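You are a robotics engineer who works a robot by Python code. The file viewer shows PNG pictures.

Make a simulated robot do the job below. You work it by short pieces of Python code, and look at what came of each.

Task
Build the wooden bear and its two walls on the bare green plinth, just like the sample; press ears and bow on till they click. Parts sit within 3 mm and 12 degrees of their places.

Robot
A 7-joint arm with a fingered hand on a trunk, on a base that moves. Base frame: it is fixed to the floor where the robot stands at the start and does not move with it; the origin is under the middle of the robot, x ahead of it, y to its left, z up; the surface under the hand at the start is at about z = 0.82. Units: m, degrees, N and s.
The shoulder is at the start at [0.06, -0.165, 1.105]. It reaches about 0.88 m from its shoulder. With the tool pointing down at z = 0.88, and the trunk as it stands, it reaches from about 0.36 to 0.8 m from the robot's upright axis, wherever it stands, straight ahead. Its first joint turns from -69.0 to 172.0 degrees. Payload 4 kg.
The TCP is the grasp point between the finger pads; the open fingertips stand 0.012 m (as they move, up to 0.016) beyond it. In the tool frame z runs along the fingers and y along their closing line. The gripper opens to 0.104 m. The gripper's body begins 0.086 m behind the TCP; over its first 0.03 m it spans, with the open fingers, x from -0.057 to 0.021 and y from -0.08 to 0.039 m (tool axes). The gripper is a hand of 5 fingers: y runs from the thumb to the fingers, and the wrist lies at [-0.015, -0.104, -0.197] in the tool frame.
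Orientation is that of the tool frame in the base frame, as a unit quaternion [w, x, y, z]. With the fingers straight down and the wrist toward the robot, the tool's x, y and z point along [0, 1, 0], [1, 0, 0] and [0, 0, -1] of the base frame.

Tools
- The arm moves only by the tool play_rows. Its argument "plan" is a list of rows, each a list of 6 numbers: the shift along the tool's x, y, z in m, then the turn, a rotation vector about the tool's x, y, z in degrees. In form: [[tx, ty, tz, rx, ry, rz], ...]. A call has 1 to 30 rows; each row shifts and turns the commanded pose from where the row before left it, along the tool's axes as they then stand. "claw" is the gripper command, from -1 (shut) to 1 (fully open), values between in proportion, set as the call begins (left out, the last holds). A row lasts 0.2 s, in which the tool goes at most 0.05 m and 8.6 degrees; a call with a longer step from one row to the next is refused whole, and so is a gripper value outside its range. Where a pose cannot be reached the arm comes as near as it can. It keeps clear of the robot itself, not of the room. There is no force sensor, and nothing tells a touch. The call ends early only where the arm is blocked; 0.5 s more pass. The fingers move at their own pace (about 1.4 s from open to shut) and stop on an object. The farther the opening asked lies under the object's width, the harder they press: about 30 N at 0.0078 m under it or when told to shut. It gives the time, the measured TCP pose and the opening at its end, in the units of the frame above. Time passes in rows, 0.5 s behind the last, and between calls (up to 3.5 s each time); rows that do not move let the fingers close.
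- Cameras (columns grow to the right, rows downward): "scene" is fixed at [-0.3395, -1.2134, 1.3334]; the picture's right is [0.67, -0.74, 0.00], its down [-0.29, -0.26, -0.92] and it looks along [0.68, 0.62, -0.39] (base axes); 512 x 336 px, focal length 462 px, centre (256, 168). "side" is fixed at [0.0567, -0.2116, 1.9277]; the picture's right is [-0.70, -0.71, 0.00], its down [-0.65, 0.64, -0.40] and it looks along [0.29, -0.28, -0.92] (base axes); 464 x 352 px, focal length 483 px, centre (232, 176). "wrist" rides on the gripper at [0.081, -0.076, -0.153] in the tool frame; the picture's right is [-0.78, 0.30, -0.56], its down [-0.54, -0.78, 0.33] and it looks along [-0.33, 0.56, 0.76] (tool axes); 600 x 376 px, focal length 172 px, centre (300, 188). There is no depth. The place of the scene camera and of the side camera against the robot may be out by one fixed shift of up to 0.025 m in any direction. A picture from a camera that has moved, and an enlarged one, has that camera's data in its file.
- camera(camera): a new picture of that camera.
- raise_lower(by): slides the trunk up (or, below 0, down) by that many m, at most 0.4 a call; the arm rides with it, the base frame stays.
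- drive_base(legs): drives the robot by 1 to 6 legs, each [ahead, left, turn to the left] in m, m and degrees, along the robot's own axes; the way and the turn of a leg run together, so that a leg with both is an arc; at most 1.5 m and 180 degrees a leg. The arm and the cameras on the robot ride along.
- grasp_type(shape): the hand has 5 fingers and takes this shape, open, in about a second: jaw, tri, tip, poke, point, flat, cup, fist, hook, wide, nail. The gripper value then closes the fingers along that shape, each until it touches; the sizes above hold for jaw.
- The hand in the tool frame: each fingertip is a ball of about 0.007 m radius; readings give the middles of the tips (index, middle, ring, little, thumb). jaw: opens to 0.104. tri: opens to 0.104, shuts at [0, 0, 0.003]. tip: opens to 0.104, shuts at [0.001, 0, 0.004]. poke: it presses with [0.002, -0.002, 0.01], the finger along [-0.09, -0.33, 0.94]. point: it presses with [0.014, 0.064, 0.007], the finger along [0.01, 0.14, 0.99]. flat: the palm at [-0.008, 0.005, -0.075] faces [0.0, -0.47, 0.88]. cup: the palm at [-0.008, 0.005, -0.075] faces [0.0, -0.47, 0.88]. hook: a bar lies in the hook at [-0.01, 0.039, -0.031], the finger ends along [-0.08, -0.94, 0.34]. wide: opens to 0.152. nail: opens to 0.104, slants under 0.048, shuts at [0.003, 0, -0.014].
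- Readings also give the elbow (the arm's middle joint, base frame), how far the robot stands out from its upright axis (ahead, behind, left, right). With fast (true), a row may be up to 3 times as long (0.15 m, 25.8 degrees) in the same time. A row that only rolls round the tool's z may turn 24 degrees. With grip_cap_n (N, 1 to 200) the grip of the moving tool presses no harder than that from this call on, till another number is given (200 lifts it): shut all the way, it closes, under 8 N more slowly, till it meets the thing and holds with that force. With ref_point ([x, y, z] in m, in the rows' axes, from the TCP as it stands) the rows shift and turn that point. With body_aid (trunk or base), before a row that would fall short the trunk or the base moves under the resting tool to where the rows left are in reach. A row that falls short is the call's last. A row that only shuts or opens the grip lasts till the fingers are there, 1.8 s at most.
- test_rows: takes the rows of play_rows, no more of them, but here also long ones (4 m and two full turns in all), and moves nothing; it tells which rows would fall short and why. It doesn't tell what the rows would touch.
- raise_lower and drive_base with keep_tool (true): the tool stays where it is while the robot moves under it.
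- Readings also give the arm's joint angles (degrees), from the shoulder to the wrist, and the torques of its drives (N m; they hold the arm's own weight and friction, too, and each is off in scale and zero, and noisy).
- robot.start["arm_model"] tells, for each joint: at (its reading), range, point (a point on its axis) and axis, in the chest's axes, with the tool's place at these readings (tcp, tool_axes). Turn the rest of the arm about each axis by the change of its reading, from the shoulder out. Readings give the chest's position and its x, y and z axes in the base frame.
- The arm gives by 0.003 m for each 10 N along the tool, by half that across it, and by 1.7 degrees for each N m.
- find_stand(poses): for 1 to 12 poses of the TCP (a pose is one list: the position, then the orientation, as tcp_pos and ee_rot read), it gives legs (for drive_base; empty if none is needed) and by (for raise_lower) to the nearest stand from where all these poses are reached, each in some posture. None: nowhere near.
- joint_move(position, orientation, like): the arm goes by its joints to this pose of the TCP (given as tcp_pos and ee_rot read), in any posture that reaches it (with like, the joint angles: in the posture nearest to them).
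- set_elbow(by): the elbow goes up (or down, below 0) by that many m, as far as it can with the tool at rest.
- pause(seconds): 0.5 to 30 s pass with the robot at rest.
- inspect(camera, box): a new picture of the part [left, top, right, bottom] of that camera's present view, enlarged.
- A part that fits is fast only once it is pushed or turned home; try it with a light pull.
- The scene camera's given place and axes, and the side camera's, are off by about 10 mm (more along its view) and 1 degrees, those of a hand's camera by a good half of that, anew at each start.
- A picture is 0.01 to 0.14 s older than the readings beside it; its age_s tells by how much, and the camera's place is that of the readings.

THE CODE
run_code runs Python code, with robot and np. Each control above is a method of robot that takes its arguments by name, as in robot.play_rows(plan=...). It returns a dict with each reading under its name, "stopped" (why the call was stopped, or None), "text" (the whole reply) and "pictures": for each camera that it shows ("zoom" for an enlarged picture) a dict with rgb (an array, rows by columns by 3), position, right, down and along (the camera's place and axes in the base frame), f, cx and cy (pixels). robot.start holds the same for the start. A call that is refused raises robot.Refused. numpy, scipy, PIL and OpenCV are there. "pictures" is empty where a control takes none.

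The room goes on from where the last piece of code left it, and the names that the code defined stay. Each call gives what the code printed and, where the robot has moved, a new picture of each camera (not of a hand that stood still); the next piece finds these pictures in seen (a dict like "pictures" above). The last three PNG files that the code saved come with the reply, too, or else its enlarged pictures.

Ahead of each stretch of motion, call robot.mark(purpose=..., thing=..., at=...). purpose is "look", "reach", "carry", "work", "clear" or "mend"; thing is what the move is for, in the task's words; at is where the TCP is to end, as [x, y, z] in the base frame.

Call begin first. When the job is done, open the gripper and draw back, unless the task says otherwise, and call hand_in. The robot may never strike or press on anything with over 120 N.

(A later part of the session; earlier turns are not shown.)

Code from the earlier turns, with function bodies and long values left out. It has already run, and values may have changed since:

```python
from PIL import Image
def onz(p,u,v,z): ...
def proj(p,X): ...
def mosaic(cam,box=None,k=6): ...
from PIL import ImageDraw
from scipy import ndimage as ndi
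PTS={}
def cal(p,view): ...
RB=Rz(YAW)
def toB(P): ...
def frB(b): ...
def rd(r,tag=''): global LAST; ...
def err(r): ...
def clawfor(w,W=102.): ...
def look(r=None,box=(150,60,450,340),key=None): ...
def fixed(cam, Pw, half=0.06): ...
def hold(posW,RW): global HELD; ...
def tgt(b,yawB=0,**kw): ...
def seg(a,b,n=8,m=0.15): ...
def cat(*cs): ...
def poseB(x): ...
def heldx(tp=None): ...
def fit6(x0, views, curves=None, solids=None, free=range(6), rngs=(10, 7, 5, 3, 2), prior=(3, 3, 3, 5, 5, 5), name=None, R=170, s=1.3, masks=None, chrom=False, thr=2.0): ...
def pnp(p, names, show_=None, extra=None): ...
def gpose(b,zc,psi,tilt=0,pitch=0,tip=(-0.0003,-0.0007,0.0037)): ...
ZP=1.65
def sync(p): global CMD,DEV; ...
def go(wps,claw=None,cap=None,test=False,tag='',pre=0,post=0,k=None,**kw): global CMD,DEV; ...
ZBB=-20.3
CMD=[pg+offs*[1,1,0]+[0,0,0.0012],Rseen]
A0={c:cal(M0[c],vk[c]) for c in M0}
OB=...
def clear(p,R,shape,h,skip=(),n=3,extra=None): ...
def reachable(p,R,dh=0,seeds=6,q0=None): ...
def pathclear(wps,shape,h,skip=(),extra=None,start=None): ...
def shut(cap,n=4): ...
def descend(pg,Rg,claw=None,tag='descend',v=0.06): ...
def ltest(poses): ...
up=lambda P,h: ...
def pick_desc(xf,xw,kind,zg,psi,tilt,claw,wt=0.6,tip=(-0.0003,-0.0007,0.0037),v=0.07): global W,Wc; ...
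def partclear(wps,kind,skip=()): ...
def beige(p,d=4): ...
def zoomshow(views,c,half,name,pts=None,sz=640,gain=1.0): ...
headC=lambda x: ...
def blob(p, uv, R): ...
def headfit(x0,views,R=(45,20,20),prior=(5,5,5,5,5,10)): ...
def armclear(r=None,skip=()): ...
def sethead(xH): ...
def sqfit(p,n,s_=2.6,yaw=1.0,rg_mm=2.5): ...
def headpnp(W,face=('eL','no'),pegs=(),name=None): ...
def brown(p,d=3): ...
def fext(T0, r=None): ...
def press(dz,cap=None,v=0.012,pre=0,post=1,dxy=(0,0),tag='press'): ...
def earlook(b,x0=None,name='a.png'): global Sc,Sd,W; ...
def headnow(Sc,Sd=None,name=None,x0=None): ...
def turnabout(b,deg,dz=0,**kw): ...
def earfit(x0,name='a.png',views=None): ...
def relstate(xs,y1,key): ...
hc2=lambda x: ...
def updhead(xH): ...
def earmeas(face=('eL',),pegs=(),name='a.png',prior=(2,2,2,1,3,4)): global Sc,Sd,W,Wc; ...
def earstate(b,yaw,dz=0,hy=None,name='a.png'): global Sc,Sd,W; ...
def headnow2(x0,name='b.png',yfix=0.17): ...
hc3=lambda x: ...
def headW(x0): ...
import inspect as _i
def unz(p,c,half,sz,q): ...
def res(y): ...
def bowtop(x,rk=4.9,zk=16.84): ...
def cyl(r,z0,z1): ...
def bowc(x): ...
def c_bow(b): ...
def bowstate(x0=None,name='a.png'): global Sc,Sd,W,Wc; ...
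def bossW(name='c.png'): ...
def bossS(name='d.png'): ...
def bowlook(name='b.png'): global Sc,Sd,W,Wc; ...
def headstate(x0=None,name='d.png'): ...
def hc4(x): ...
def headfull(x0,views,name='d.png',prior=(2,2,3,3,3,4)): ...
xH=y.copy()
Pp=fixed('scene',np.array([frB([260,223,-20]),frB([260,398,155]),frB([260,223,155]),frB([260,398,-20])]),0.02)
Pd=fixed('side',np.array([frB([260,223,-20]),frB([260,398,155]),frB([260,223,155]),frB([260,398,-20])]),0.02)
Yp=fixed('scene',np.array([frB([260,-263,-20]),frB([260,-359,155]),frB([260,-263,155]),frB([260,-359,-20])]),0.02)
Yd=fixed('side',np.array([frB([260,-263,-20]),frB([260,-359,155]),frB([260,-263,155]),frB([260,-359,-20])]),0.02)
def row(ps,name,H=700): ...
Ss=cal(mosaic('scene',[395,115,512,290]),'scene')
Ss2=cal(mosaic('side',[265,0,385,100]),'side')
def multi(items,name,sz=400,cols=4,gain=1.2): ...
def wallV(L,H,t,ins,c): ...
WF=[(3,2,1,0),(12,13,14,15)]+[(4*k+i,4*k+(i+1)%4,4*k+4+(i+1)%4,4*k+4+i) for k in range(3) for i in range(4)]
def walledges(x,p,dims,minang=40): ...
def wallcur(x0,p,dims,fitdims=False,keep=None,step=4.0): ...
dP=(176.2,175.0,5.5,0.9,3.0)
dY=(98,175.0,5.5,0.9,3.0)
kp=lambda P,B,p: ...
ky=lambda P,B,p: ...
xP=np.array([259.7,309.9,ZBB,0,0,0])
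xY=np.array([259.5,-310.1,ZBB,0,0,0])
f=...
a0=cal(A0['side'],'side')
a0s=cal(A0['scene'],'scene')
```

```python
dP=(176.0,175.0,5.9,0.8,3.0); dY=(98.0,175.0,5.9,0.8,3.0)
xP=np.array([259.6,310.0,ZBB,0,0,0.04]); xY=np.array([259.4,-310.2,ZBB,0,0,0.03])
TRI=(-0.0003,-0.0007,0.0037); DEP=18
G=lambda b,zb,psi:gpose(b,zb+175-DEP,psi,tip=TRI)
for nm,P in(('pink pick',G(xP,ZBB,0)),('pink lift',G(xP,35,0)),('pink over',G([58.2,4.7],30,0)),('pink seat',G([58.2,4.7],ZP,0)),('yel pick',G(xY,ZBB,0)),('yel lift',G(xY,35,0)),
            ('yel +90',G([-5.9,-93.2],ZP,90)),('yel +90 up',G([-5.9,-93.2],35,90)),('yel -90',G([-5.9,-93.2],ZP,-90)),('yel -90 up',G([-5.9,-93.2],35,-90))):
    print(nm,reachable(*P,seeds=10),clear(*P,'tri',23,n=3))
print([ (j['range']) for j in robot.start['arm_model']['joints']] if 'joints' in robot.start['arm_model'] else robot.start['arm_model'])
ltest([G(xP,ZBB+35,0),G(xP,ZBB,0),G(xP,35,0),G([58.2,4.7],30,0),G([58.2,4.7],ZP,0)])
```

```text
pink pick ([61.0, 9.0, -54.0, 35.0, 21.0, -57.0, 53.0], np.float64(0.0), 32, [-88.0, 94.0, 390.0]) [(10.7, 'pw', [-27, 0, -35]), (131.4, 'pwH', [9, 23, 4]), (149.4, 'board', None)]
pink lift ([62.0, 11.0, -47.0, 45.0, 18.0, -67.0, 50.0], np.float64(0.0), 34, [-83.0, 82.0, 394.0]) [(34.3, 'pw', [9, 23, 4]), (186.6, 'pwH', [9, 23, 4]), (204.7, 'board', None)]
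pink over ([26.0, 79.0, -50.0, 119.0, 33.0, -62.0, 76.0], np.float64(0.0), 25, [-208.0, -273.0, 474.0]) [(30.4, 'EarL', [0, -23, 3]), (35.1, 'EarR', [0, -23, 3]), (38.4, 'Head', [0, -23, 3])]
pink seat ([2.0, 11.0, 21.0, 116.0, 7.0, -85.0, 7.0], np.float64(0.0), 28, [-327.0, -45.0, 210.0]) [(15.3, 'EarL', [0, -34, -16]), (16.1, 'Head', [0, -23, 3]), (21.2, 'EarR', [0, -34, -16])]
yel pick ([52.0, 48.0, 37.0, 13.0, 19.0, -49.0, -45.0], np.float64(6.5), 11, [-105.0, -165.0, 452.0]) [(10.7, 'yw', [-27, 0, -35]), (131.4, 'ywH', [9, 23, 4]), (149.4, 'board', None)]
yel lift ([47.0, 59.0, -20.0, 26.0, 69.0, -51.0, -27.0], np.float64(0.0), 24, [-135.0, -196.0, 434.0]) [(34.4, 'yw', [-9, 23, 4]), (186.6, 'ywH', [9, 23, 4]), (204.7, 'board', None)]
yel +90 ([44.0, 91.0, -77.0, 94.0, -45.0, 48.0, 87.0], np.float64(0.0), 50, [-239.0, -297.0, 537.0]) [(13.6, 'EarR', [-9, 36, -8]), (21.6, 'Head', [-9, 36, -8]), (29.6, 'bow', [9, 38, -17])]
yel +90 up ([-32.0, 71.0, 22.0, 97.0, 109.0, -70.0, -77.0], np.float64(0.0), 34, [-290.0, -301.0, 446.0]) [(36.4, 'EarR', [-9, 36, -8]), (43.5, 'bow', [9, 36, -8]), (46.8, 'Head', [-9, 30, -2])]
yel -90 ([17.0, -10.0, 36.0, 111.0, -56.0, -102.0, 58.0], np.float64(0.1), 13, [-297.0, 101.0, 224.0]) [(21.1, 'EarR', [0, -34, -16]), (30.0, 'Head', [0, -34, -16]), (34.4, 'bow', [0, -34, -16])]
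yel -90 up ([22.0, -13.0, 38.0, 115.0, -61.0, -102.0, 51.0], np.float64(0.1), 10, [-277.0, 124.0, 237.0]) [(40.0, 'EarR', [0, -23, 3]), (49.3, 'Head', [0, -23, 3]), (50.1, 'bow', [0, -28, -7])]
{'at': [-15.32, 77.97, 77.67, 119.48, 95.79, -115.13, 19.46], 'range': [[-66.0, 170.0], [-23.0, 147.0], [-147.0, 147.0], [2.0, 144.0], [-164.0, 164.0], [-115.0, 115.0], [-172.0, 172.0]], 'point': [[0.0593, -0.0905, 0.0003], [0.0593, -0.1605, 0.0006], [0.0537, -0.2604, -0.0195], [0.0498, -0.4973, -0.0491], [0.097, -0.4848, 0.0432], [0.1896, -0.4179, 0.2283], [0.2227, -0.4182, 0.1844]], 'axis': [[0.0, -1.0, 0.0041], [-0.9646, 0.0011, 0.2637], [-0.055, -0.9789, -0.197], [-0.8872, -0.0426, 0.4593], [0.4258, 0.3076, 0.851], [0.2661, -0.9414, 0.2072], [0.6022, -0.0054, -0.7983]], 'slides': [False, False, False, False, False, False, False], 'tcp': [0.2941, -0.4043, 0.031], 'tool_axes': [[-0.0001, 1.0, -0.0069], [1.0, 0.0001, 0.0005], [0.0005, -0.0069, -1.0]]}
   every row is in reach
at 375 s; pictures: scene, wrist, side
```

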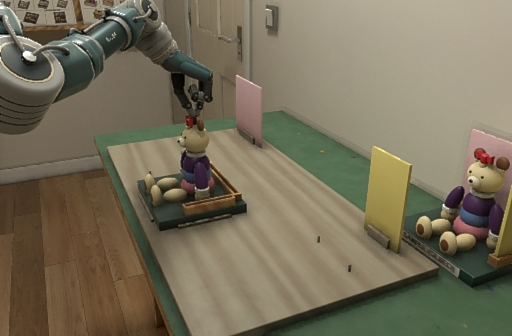

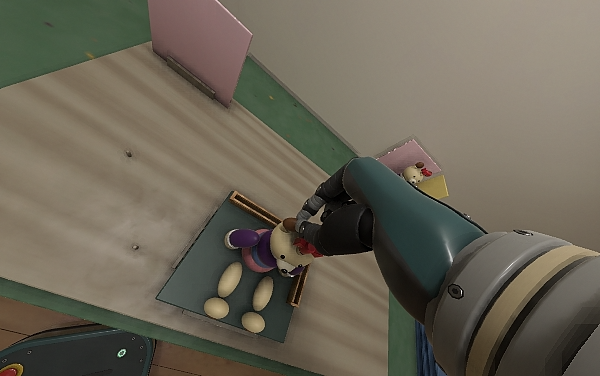

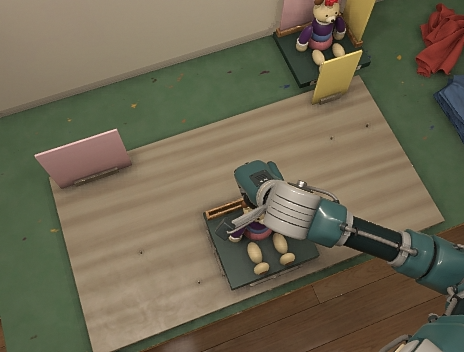

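```python
robot.mark(purpose='clear',thing='ear',at=(CMD[0]+[0,0,0.014]).tolist())
r=press(-14,v=0.04,post=0,tag='unload')
pg,Rg=G(xP,ZBB,0)
robot.mark(purpose='reach',thing='pink wall',at=pg.tolist())
wps=[dict(p=CMD[0]+RB@np.array([8,10,28])*1e-3,r=0.02),dict(p=pg+RB@np.array([-25,-25,62])*1e-3,R=Rg,r=0.04),dict(p=pg+[0,0,0.036],v=0.1)]
pathclear(wps,'tip',30)
r=go(wps,claw=clawfor(40),cap=12,tag='reach pink')
r=robot.grasp_type(shape='tri'); rd(r,'tri'); err(r); armclear()
W=look(box=(60,20,450,340)); Wc=pnp(W,[]); sync(Wc)
kw_=lambda P,B,p:~((P[:,2]<5)&(np.abs(P[:,1])<60))&~((P[:,2]>160)&(P[:,1]<15))
xw=fit6(xP,[Wc],curves=[wallcur(xP,Wc,dP,keep=kw_)],free=[0,1,5],rngs=(12,8,5,3,2),name='a.png')
Sc=fixed('scene',frB([0,0,100]),0.12); Sd=fixed('side',frB([-10,0,60]),0.15)
y=headfull(xH,[Sc,Sd]); row([Sc,Sd],'b.png',760)
```

```text
unload (3 rows) t 376.5 tcp [0.27, -0.4756, 1.0378] B [  5.   24.5 178.2] q [0.0, 0.823, 0.568, 0.0] w 0.0013 stopped None
   j [-11.4, 49.8, -2.4, 128.5, 20.4, -78.7, 51.2] elbowB [-302. -239.  321.] tq [6.74, 11.37, 6.01, 4.01, -0.52, 0.49, -0.13]
   read-cmd mm(B) [-0.1  0.3  0.1] deg(B) [ 0.01 -0.05 -0.09]
   path [('bow', (4.8, np.float64(0.0))), ('Head', (18.9, np.float64(0.0))), ('EarL', (19.3, np.float64(0.0))), ('pw', (23.9, np.float64(11.8))), ('EarR', (40.1, np.float64(0.0)))]
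reach pink (13 rows) t 379.6 tcp [0.6181, -0.315, 1.0369] B [262.9 308.2 177.3] q [0.001, 0.835, 0.551, 0.002] w 0.0404 stopped None
   j [56.3, 7.1, -31.9, 45.4, 4.9, -66.8, 44.3] elbowB [-100.   94.  366.] tq [21.34, 1.98, 3.45, 5.73, -0.5, 0.58, -0.04]
   read-cmd mm(B) [ 2.6 -2.1  0.9] deg(B) [ 0.13 -0.22 -0.2 ]
tri t 380.5 tcp [0.6181, -0.3149, 1.0367] B [262.9 308.3 177.1] q [0.001, 0.835, 0.551, 0.003] w 0.0938 stopped None
   j [56.2, 7.1, -31.9, 45.4, 4.8, -66.8, 44.3] elbowB [-101.   97.  365.] tq [21.94, 1.28, 3.53, 5.64, -0.41, 0.56, -0.1]
   read-cmd mm(B) [ 2.6 -2.   0.7] deg(B) [ 0.22 -0.29 -0.2 ]
   arm [(151, 'bow'), (156, 'EarL'), (165, 'Head')]
   pnp [] shift [0. 0. 0.] [0. 0. 0.] res px None
   seen-cmd mm(B) [ 1.76 -1.92  0.96] deg(B) [ 0.21 -0.29 -0.19]
   fit [258.24, 310.46, -20.3, 0.0, 0.0, 0.29] sd [0.04, 0.03, 0.03] inl [(96, 121)]
   fit [-0.25, -0.54, 95.79, 0.13, 0.37, -1.48] sd [0.09, 0.08, 0.04, 0.09, 0.09, 0.07] inl [(60, 75), (62, 68), (81, 87), (39, 58), (33, 47), (86, 87)]
at 410 s; pictures: scene, wrist, side, a.png, d.png, b.png
```

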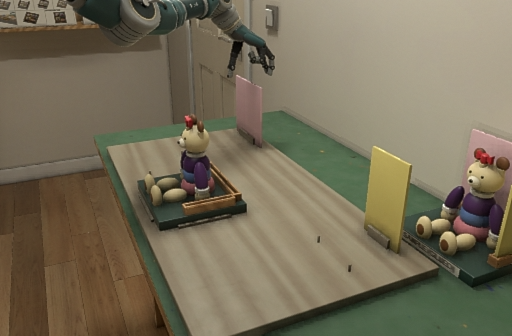

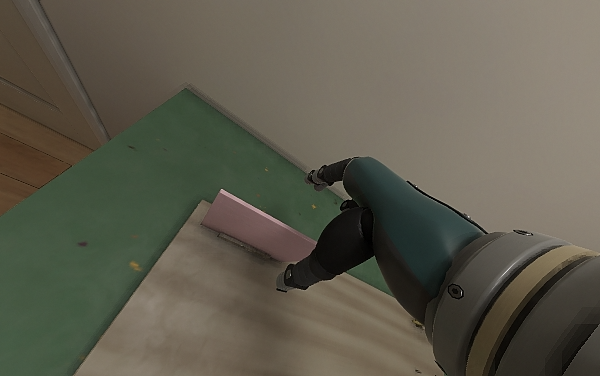

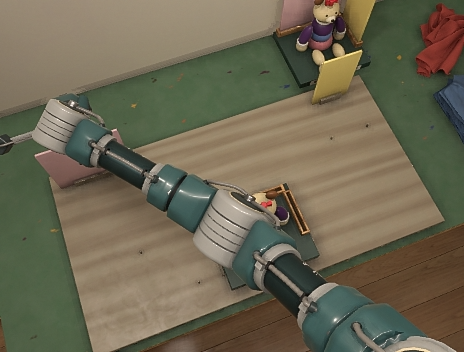

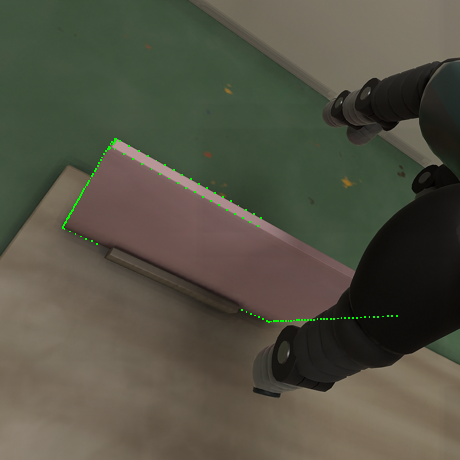

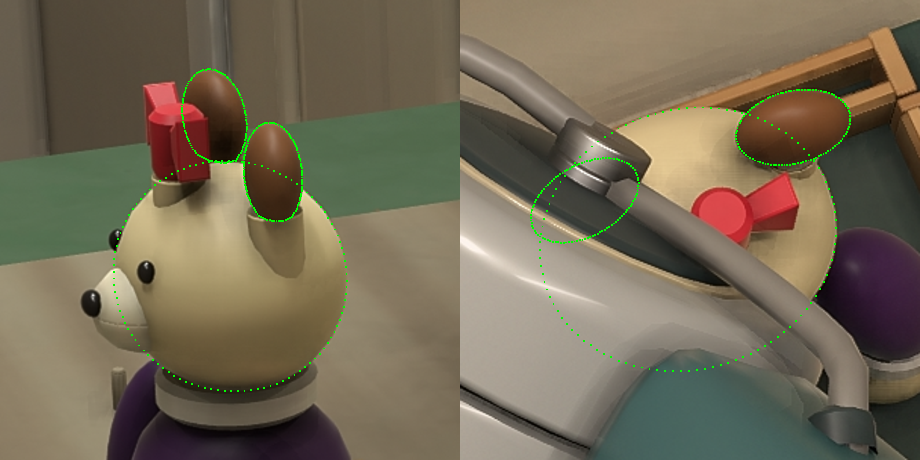

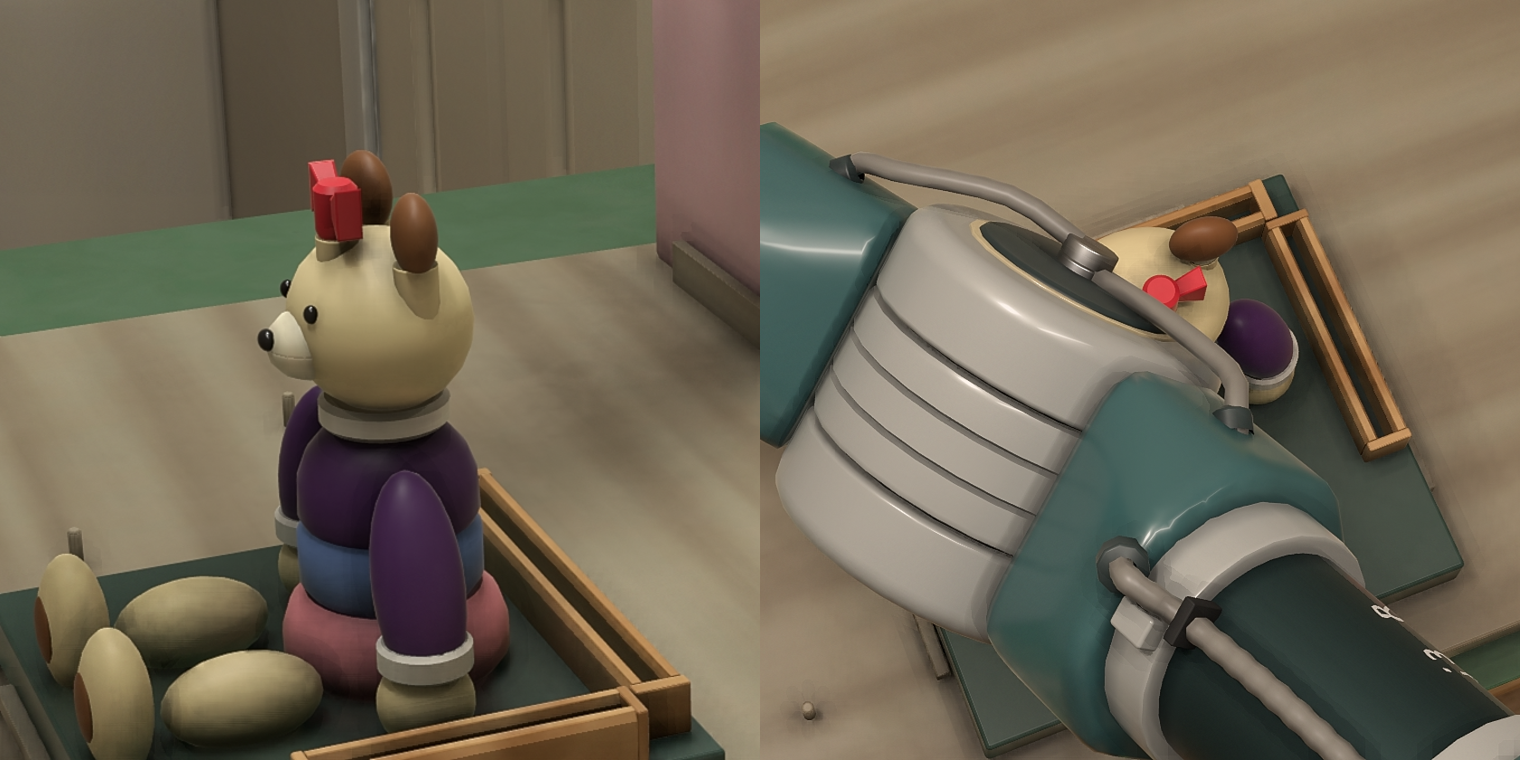

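```python
a=robot.inspect(camera='scene',box=[150,100,235,156]); b=robot.inspect(camera='scene',box=[150,100,235,156])
print(a['text'][:400]); print([ (k,a[k]) for k in a if k not in('pictures','text')][:12])
print(np.abs(a['pictures']['zoom']['rgb'].astype(int)-b['pictures']['zoom']['rgb']).mean())
```

```text
6.00 times; it has an f, cx and cy of its own
[('stopped', None), ('6.00 times; it has an f, cx and cy of its own', '')]
0.8217017764136905
at 412 s; pictures: 3874_zoom.png, 3875_zoom.png
```

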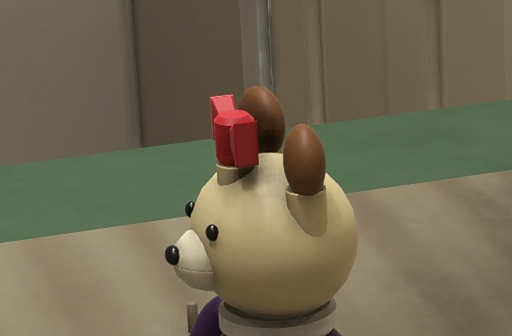

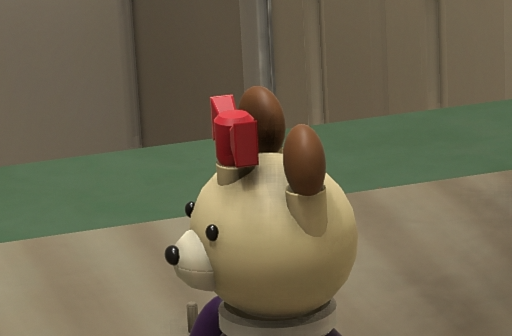

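```python
def snap(cam,box): return robot.inspect(camera=cam,box=box)['pictures']['zoom']['rgb'].astype(np.float32)
def diffs(cam,box,n=3):
    S_=[snap(cam,box) for _ in range(n)]; S_=[ndi.gaussian_filter(s,(1,1,0)) for s in S_]
    D=np.std(np.stack(S_),0).max(2); print(cam,box,'max std',D.max().round(1),'at',np.unravel_index(D.argmax(),D.shape),'mean',D.mean().round(2))
    return np.concatenate([S_[0],np.repeat((D*40).clip(0,255)[...,None],3,2)],1).astype(np.uint8)
d1=diffs('scene',[150,100,235,156]); d2=diffs('wrist',[200,150,400,276]); d3=diffs('scene',[130,140,260,226])
Image.fromarray(d1).save('a.png'); Image.fromarray(d2).save('b.png'); Image.fromarray(d3).save('c.png')
```

```text
scene [150, 100, 235, 156] max std 1.0 at (np.int64(331), np.int64(0)) mean 0.33
wrist [200, 150, 400, 276] max std 4.6 at (np.int64(156), np.int64(137)) mean 1.81
scene [130, 140, 260, 226] max std 1.2 at (np.int64(0), np.int64(511)) mean 0.33
at 415 s; pictures: a.png, b.png, c.png
```

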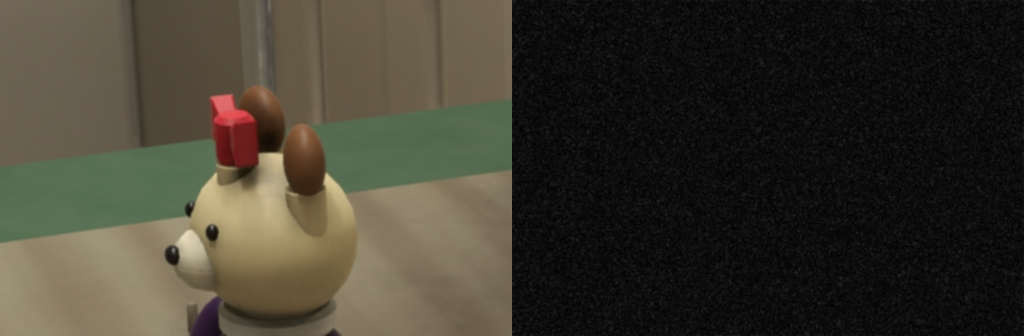

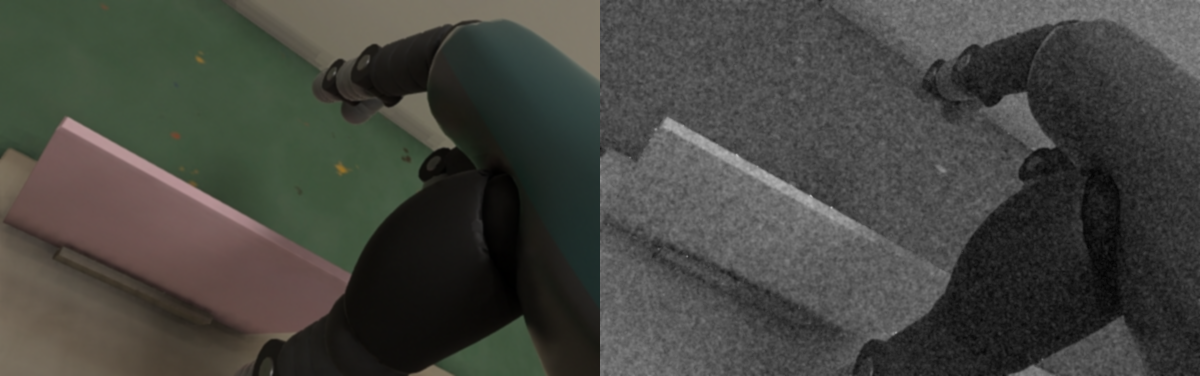

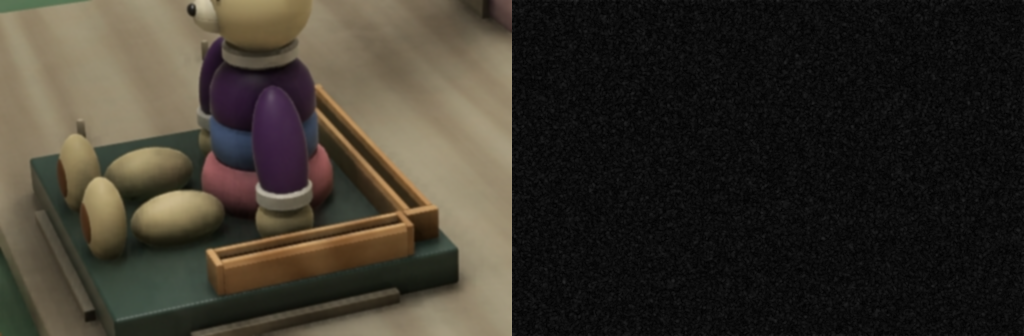

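```python
xH=y.copy(); updhead(xH)
pg,Rg=G([258.6,310.3],ZBB,0.2)
r=descend(pg,Rg,claw=clawfor(22),v=0.06)
W=look(box=(170,130,400,300)); Wc=pnp(W,[]); sync(Wc)
kw_=lambda P,B,p:(P[:,1]>18)&(P[:,2]>60)
xw=fit6(xP,[Wc],curves=[wallcur(xP,Wc,dP,keep=kw_,step=2)],free=[0,1,5],rngs=(12,8,5,3,2),name='a.png')
cT=CMD[1].T@(frB(xw[:3]+[0,0,175-DEP])-CMD[0])*1e3; print('off in tool',(cT-np.array(TRI)*1e3).round(2)); print((np.array(r['fingertips'])*1e3).round(1).tolist())
zoomshow([Wc],frB([260,320,140]),0.07,'b.png',sz=800,gain=1.5)
```

```text
{'hL': array([  5.7 ,  23.7 , 145.61]), 'hR': array([  4.44, -25.28, 145.51]), 'hB': array([-11.9 ,  -0.36, 149.94])}
descend (5 rows) t 419.0 tcp [0.6168, -0.3117, 1.0015] B [260.4 310.7 141.9] q [0.002, 0.832, 0.554, -0.001] w 0.0238 stopped None
   j [55.8, 5.4, -32.4, 39.1, 3.7, -61.0, 44.9] elbowB [-104.  106.  364.] tq [21.52, 1.58, 3.17, 5.87, -0.42, 0.54, -0.1]
   read-cmd mm(B) [1.1 0.1 1.5] deg(B) [-0.22 -0.13  0.08]
   pnp [] shift [0. 0. 0.] [0. 0. 0.] res px None
   seen-cmd mm(B) [ 0.64 -0.16  1.31] deg(B) [-0.21 -0.04  0.11]
   fit [257.67, 309.86, -20.3, 0.0, 0.0, 0.01] sd [0.07, 0.02, 0.06] inl [(75, 78)]
off in tool [-0.26 -1.58  1.31]
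[[9.2, 18.0, 3.3], [-7.9, 19.6, 4.2], [-24.8, -7.5, -55.4], [-36.0, -7.9, -62.4], [0.6, -17.5, 2.3]]
at 419 s; pictures: scene, wrist, side, a.png, b.png
```

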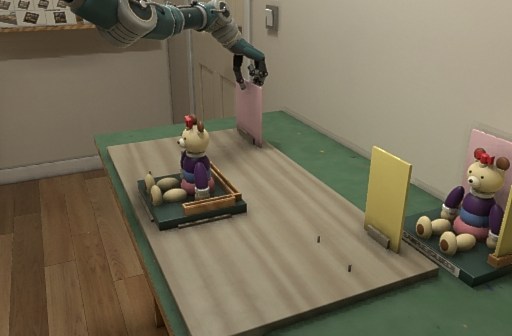

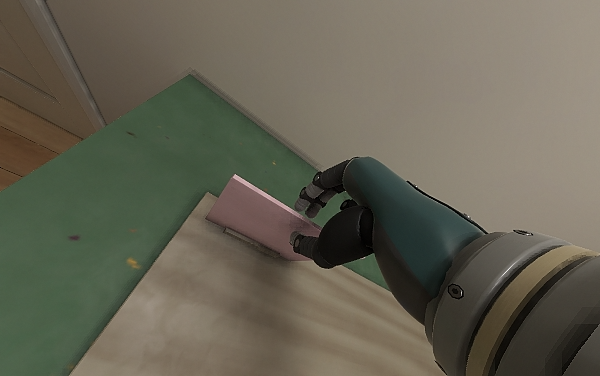

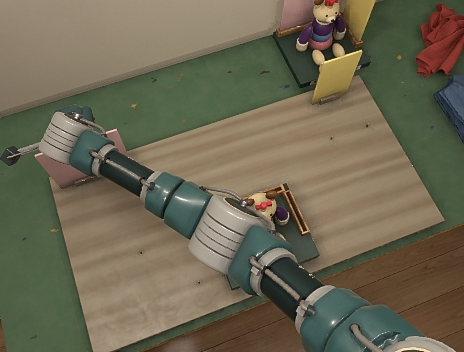

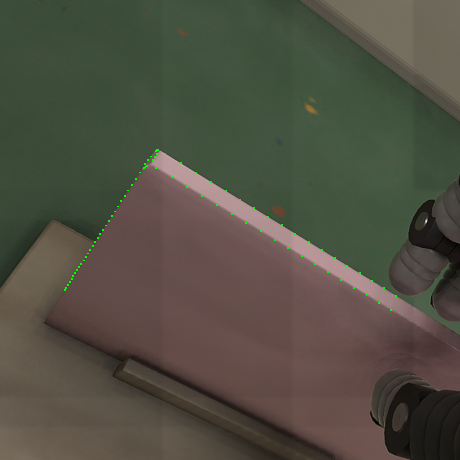

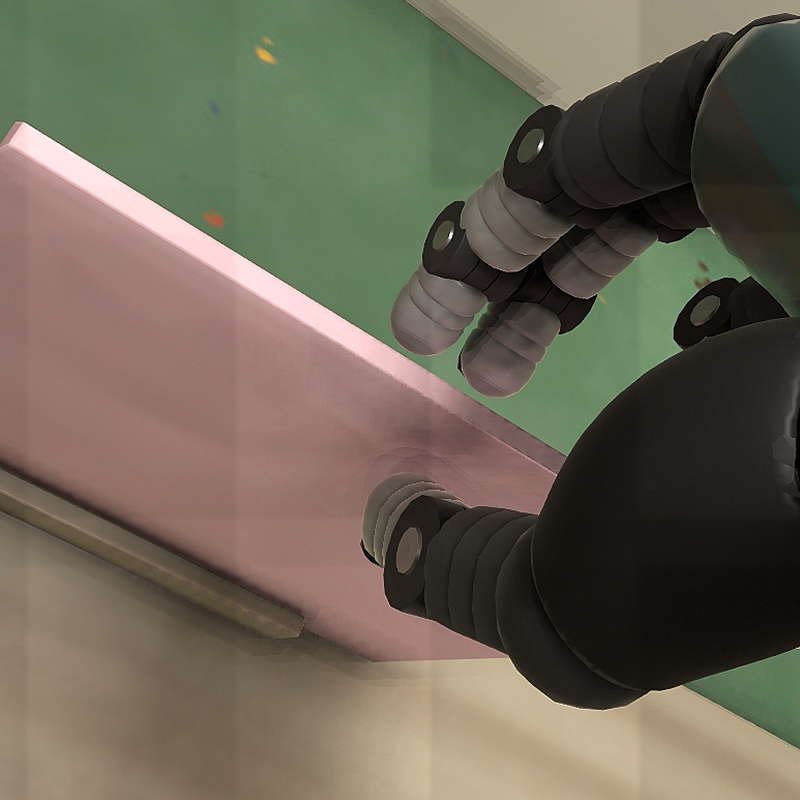

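```python
r=shut(15,n=1)
def wallviews(x0,dims,wrist=True):
    global W,Wc,Sc,Sd
    t,Rp=poseB(x0); C=t+wallV(*dims)@Rp.T*1e-3
    Sc=fixed('scene',C,0.015); Sd=fixed('side',C,0.015)
    if wrist: W=look(box=(170,130,400,300)); Wc=pnp(W,[]); sync(Wc)
wallviews(xP,dP)
ks=lambda P,B,p:~((P[:,2]<5)&(np.abs(P[:,1])<60))&~((P[:,2]>150)&(np.abs(P[:,1])<45))
x=fit6(xP,[Sc],curves=[wallcur(xP,Sc,dP,keep=ks)],free=[0,2,3,4,5],rngs=(8,5,3,2),name='a.png')
kw2=lambda P,B,p:((P[:,1]>18)&(P[:,2]>5))|((P[:,2]<5)&(P[:,1]>60))
xw=fit6(xw,[Wc],curves=[wallcur(xw,Wc,dP,keep=kw2,step=2)],rngs=(12,8,5,3,2),prior=(3,3,2,2,2,2),name='b.png')
```

```text
shut t 420.7 tcp [0.6166, -0.3117, 1.0014] B [260.2 310.6 141.8] q [0.002, 0.832, 0.554, 0.0] w 0.0029 stopped None
   j [55.7, 5.5, -32.4, 39.3, 3.7, -61.1, 44.9] elbowB [-106.  106.  365.] tq [21.38, 1.45, 2.76, 5.49, -0.45, 0.51, -0.05]
   read-cmd mm(B) [0.3 0.2 0.1] deg(B) [ 0.08 -0.15 -0.03]
   tips [[9.2, 5.9, 3.1], [-8.6, 4.8, 4.0], [0.4, -10.3, 2.2]]
   pnp [] shift [0. 0. 0.] [0. 0. 0.] res px None
   seen-cmd mm(B) [-0.13 -0.08 -0.12] deg(B) [ 0.04 -0.04  0.02]
   fit [259.86, 310.0, -20.31, 0.06, -0.08, -0.87] sd [0.08, 0.1, 0.07, 0.04, 0.03] inl [(158, 192)]
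   fit [259.43, 309.83, -26.87, 0.09, 0.5, -0.93] sd [0.39, 0.04, 1.46, 0.02, 0.15, 0.07] inl [(95, 100)]
at 421 s; pictures: scene, wrist, side, a.png, b.png
```

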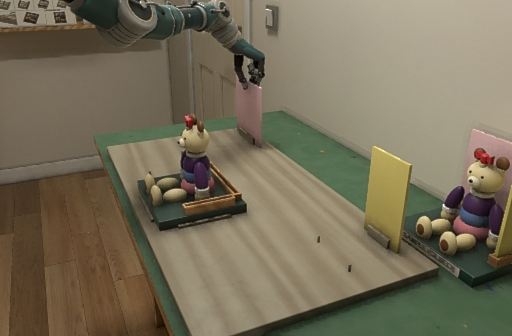

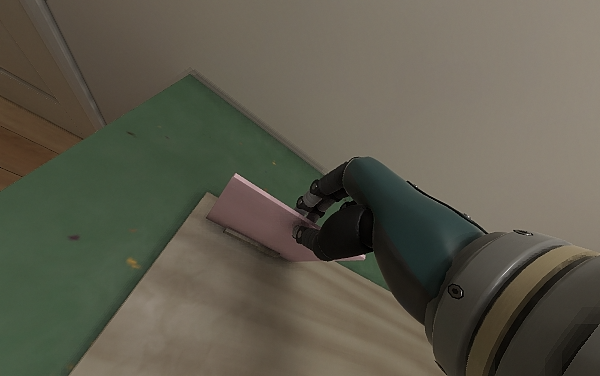

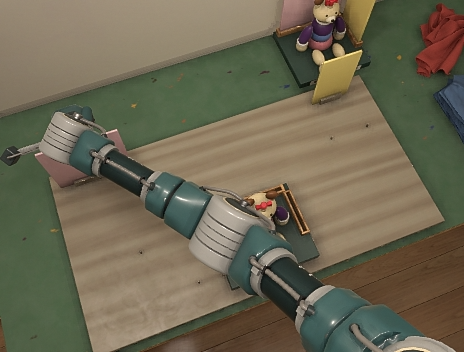

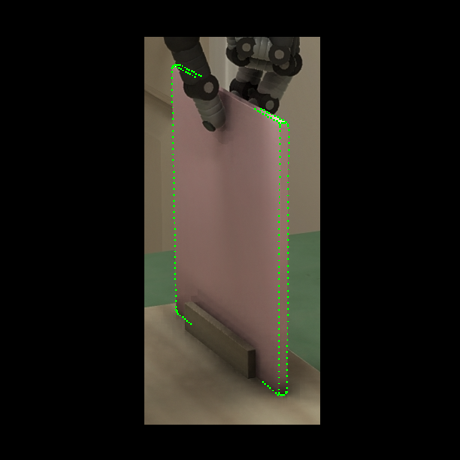

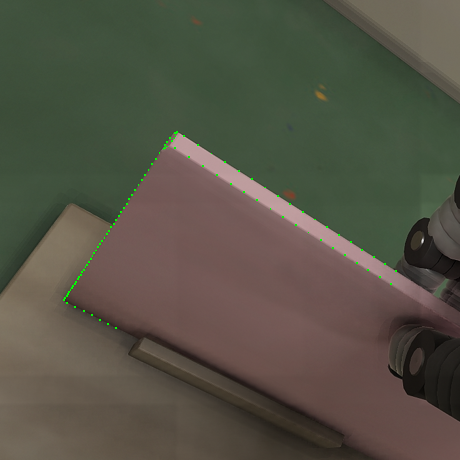

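```python
xh=np.array([259.0,310.0,ZBB,0.06,-0.08,-0.9]); hold(*poseB(xh))
SB=np.array([58.2,4.7])
robot.mark(purpose='carry',thing='pink wall',at=tgt([*SB,ZP],0)['p'].tolist())
wps=[tgt([xh[0],xh[1],ZBB+22],xh[5],v=0.06,r=0.003),tgt([xh[0]-2,xh[1]-3,40],xh[5],v=0.15,r=0.03),tgt([105,45,48],0,v=0.18,r=0.05),tgt([68,SB[1],40],0,v=0.1)]
pathclear(wps,'tri',8,skip=('pw',))
r=go(wps,tag='carry pink',post=2); armclear(); print((np.array(r['fingertips'])*1e3).round(1)[[0,1,4]].tolist())
x0=heldx(); wallviews(x0,dP); x0=heldx(); print(x0.round(2))
t,Rp=poseB(x0); C=t+wallV(*dP)@Rp.T*1e-3
multi([(Sc,frB([65,5,120]),0.13,C),(Sd,frB([65,5,120]),0.13,C),(Wc,frB([65,25,150]),0.12,C)],'b.png',sz=600,cols=3)
```

```text
path [('EarL', (55.0, np.float64(16.0))), ('EarR', (58.4, np.float64(16.0))), ('Head', (62.4, np.float64(16.0))), ('bow', (63.0, np.float64(16.0))), ('pwH', (132.3, np.float64(0.0)))]
carry pink (18 rows) t 425.1 tcp [0.3198, -0.5154, 1.0634] B [ 66.4   7.3 203.8] q [0.001, 0.828, 0.561, -0.003] w 0.0028 stopped None
   j [-1.1, 51.7, -2.1, 119.6, 27.6, -79.5, 45.7] elbowB [-263. -226.  329.] tq [9.0, 12.3, 7.16, 3.89, -0.53, 0.59, -0.1]
   read-cmd mm(B) [-2.6  2.   2. ] deg(B) [-0.12  0.1  -0.03]
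   arm [(175, 'bow'), (180, 'EarR'), (181, 'EarL')]
[[9.2, 5.9, 3.1], [-8.6, 4.8, 4.0], [0.4, -10.3, 2.2]]
   pnp [] shift [0. 0. 0.] [0. 0. 0.] res px None
   seen-cmd mm(B) [-2.74  1.74  2.43] deg(B) [-0.01  0.14  0.06]
[ 6.485e+01  6.410e+00  4.244e+01 -1.000e-02  1.400e-01  6.000e-02]
at 425 s; pictures: scene, wrist, side, b.png
```

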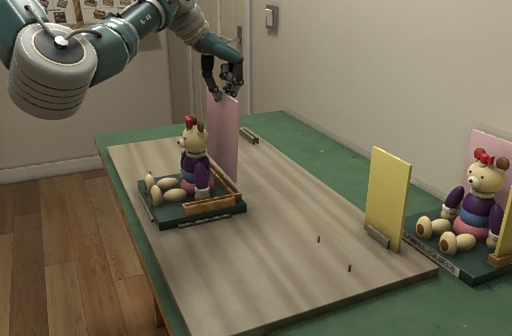

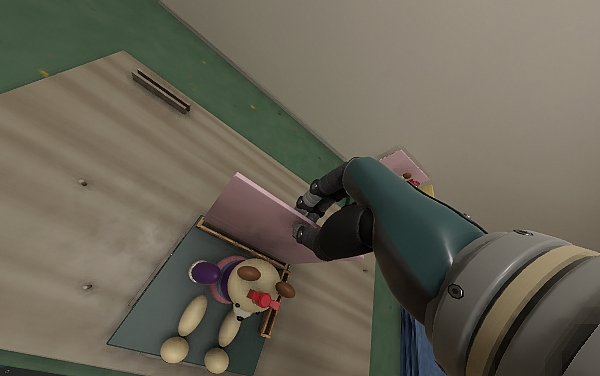

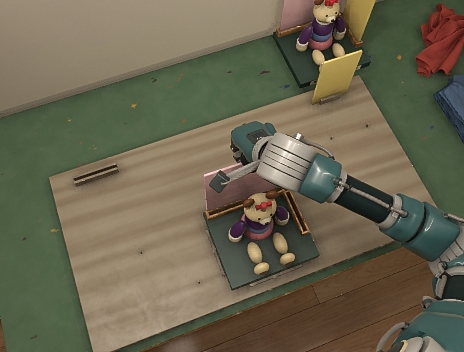

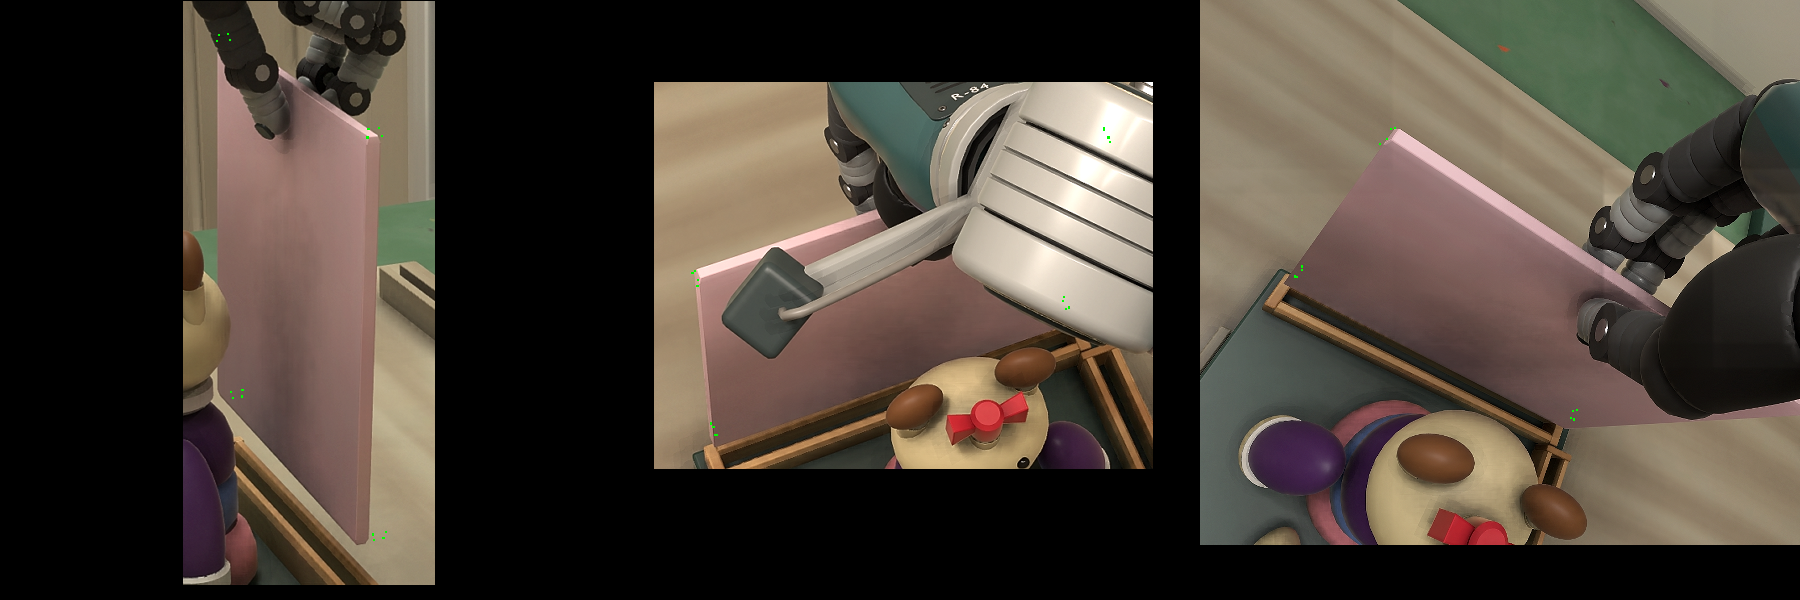

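```python
def colmask(p,kind,d=4):
    f=ndi.gaussian_filter(p['rgb'].astype(float),(1.0,1.0,0))
    isc=(lambda c:(c[:,0]>c[:,1]*1.17)&(c[:,2]>c[:,1]*0.86)&(c[:,0]>35)) if kind=='pink' else (lambda c:(c[:,1]>c[:,2]*1.55)&(c[:,0]<c[:,1]*1.32)&(c[:,0]>c[:,1]*1.0))
    def m(uv,N):
        g=lambda q:np.stack([ndi.map_coordinates(f[...,k],q[:,::-1].T,order=1) for k in range(3)],1)
        return isc(g(uv-N*d))|isc(g(uv+N*d))
    return m
def wallfit(x0,dims,kind,views,keeps=None,name='a.png',rngs=(10,7,5,3,2),free=range(6),prior=(5,5,5,3,3,3)):
    keeps=keeps or [None]*len(views)
    return fit6(x0,views,curves=[wallcur(x0,p,dims,keep=k,step=3) for p,k in zip(views,keeps)],rngs=rngs,prior=prior,free=free,name=name,masks=[colmask(p,kind) for p in views])
x1=x0+[-7,-1,0,0,2.5,0.3]
Sc=fixed('scene',np.r_[C,[frB([50,97,0]),frB([68,-90,0]),frB([-60,-100,0])]],0.02); Sd=fixed('side',np.r_[C,[frB([50,100,0]),frB([68,-100,0]),frB([-60,-100,0])]],0.015)
x=wallfit(x1,dP,'pink',[Sc,Sd,Wc],rngs=(14,10,7,5,3,2))
x=wallfit(x,dP,'pink',[Sc,Sd,Wc],rngs=(4,3,2))
xs=wallfit(x,dP,'pink',[Sc,Sd],rngs=(4,3,2),name=None); xw=wallfit(x,dP,'pink',[Wc],rngs=(4,3,2),name=None,free=[0,1,3,4,5])
multi([(Sd,frB([58,93,19]),0.018,None),(Sd,frB([52,-90,19]),0.018,None),(Sd,frB([-54,-93,19]),0.018,None),(Wc,frB([58,93,19]),0.018,None),(Wc,frB([52,-90,19]),0.018,None),(Sc,frB([52,-90,19]),0.018,None)],'c.png',sz=520,cols=3,gain=1.4)
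```

```text
fit [58.61, 9.06, 41.67, 1.13, 2.1, -0.14] sd [0.02, 0.04, 0.04, 0.02, 0.01, 0.01] inl [(185, 229), (173, 179), (194, 206)]
   fit [58.61, 9.06, 41.67, 1.13, 2.1, -0.14] sd [0.02, 0.04, 0.04, 0.02, 0.01, 0.01] inl [(185, 229), (173, 179), (194, 206)]
   fit [58.55, 9.12, 41.76, 1.15, 2.09, -0.17] sd [0.03, 0.05, 0.05, 0.02, 0.02, 0.02] inl [(186, 229), (172, 177)]
   fit [58.62, 8.99, 41.67, 1.11, 2.1, -0.12] sd [0.03, 0.04, 0.02, 0.01, 0.01] inl [(196, 206)]
at 425 s; pictures: a.png, c.png
```

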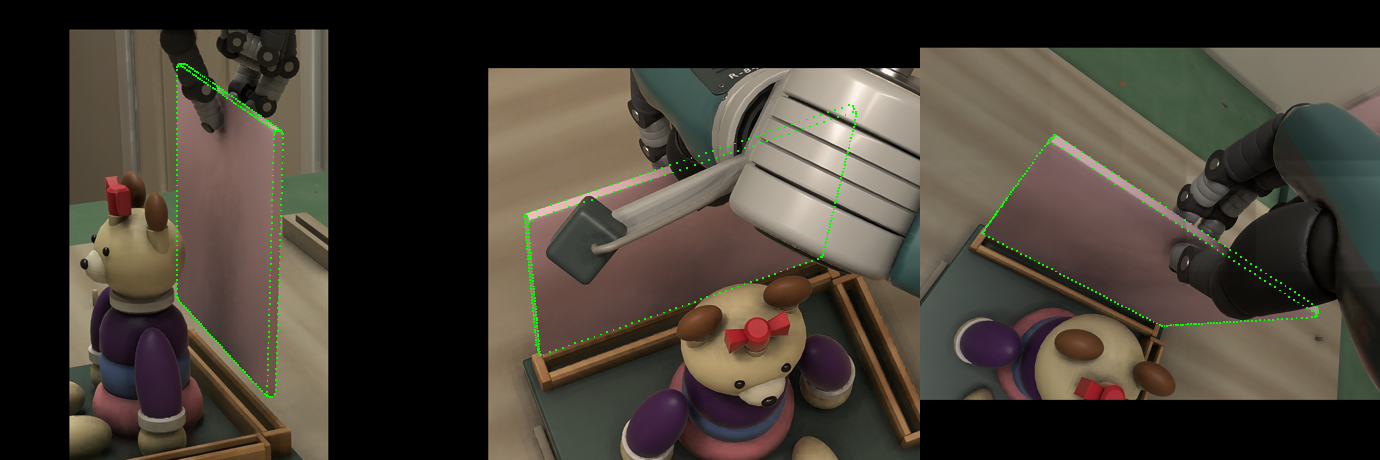

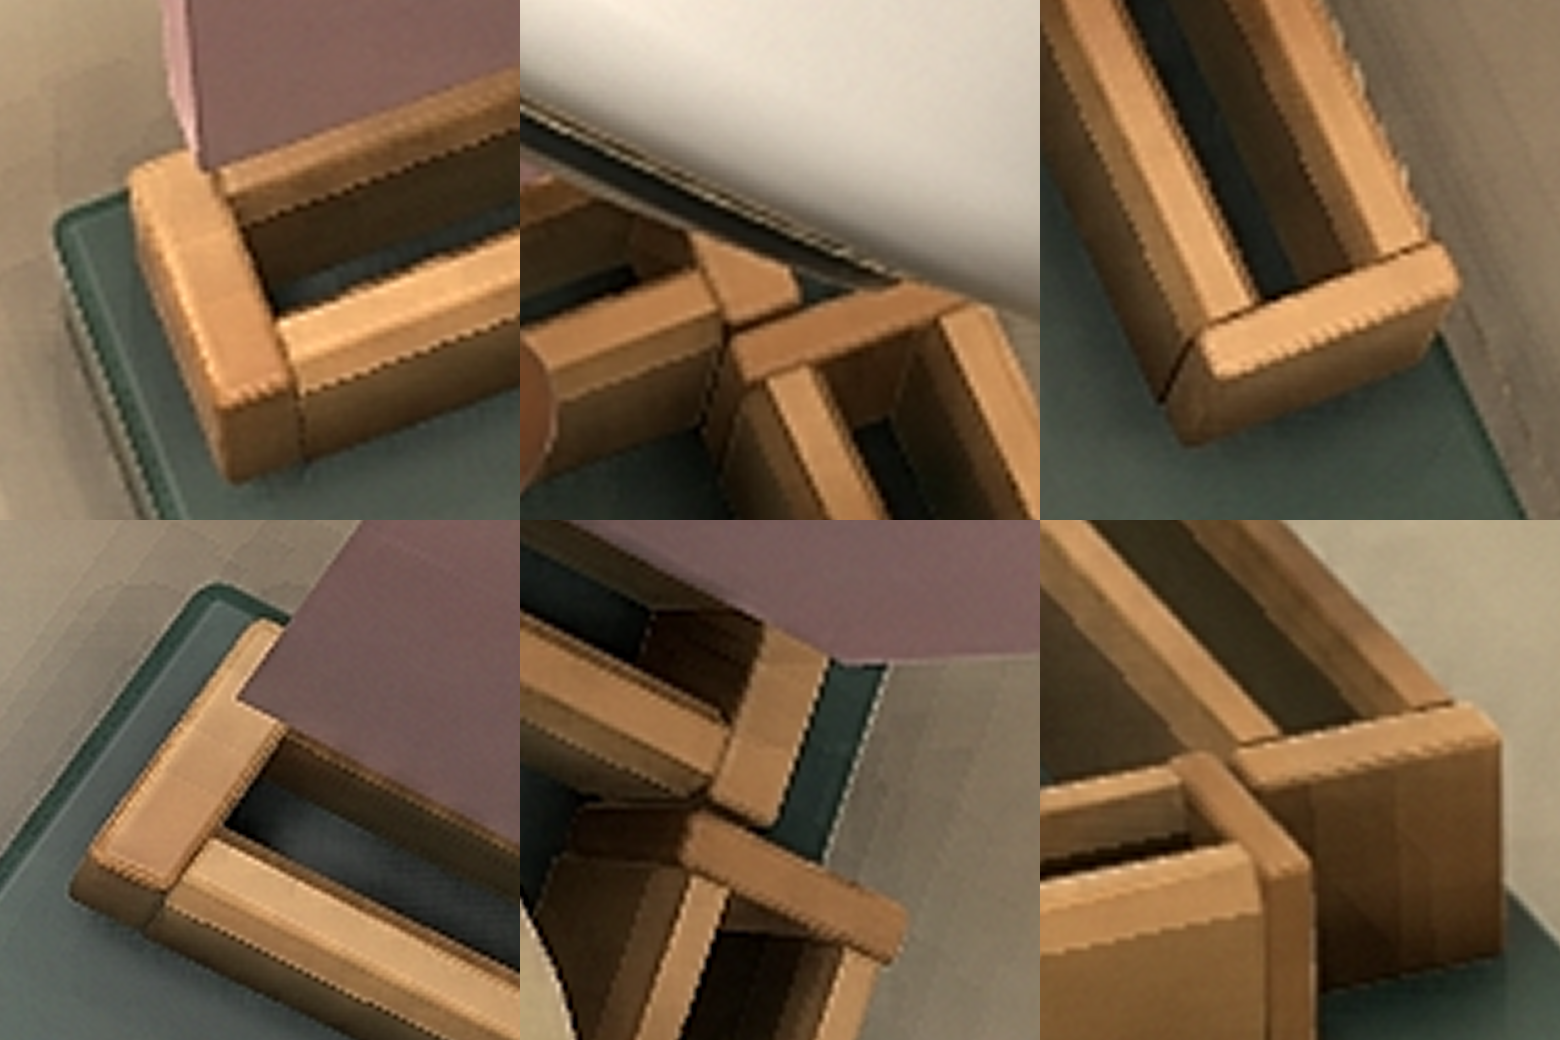

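```python
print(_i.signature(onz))
def bp(p,c,q,z=19.3,half=0.018,sz=520):
    uv=unz(p,frB(c),half,sz,q); d=p['along']+(uv[0]-p['cx'])/p['f']*p['right']+(uv[1]-p['cy'])/p['f']*p['down']
    s=(frB([0,0,z])[2]-p['position'][2])/d[2]; return toB(p['position']+s*d).round(1)[:2].tolist()
print('L cap inner side',[bp(Sd,[58,93,19],q) for q in((235,210),(272,315))],'wrist',[bp(Wc,[58,93,19],q) for q in((280,215),(222,308))])
print('L cap outer side',[bp(Sd,[58,93,19],q) for q in((133,175),(210,400))],'wrist',[bp(Wc,[58,93,19],q) for q in((200,170),(90,330))])
print('R cap inner wrist',[bp(Wc,[52,-90,19],q) for q in((242,108),(208,200))],'outer',[bp(Wc,[52,-90,19],q) for q in((308,140),(255,295))], 'side inner',[bp(Sd,[52,-90,19],q) for q in((172,235),(188,270))])
print('S back cap inner',[bp(Sd,[52,-90,19],q) for q in((285,365),(418,318))],'wrist',[bp(Wc,[52,-90,19],q) for q in((208,360),(325,422))])
print('S front cap inner',[bp(Sd,[-54,-93,19],q) for q in((215,303),(340,257))])
print('S rails top',[bp(Sd,[-54,-93,19],q) for q in((178,315),(215,303),(340,257),(380,243))],[bp(Sd,[52,-90,19],q) for q in((243,380),(285,365),(418,318),(455,305))])
def rails(x,ax):
    c,o1,o2=x[6],x[7],x[8]; cs=[]
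    for s in(-1,1):
        for o in(o1,o2):
            cs.append(seg((s*o,-80,17.65),(s*o,80,17.65),40) if ax else seg((-45,s*o,17.65),(45,s*o,17.65),30))
    return cat(*cs)
f=fit6([58.1,4.7,ZP,0,0,0,0,4.7,7.7],[Sc,Sd],curves=lambda x:rails(x,1),free=[0,5,7,8],rngs=(3,2,2),name='a.png')
f=fit6([-5.9,-93.1,ZP,0,0,0,0,4.7,7.7],[Sc,Sd],curves=lambda x:rails(x,0),free=[1,5,7,8],rngs=(3,2,2),name='b.png')
```

```text
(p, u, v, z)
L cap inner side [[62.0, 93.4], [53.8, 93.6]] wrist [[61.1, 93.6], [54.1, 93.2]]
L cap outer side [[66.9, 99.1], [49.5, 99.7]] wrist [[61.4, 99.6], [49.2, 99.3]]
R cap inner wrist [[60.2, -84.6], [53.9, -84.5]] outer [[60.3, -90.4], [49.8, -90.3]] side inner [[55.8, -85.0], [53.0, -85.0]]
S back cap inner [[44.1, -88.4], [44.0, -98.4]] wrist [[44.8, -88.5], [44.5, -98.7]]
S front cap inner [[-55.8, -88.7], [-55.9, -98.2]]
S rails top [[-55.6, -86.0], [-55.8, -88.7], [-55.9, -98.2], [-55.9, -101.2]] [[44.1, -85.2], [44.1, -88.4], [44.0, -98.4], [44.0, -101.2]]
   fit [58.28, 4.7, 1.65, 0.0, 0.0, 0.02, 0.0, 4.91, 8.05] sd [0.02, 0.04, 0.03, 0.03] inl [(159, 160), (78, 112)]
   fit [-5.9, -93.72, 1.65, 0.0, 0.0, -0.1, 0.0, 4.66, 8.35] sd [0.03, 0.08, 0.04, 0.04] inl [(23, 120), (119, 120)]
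at 425 s; pictures: a.png, b.png
```

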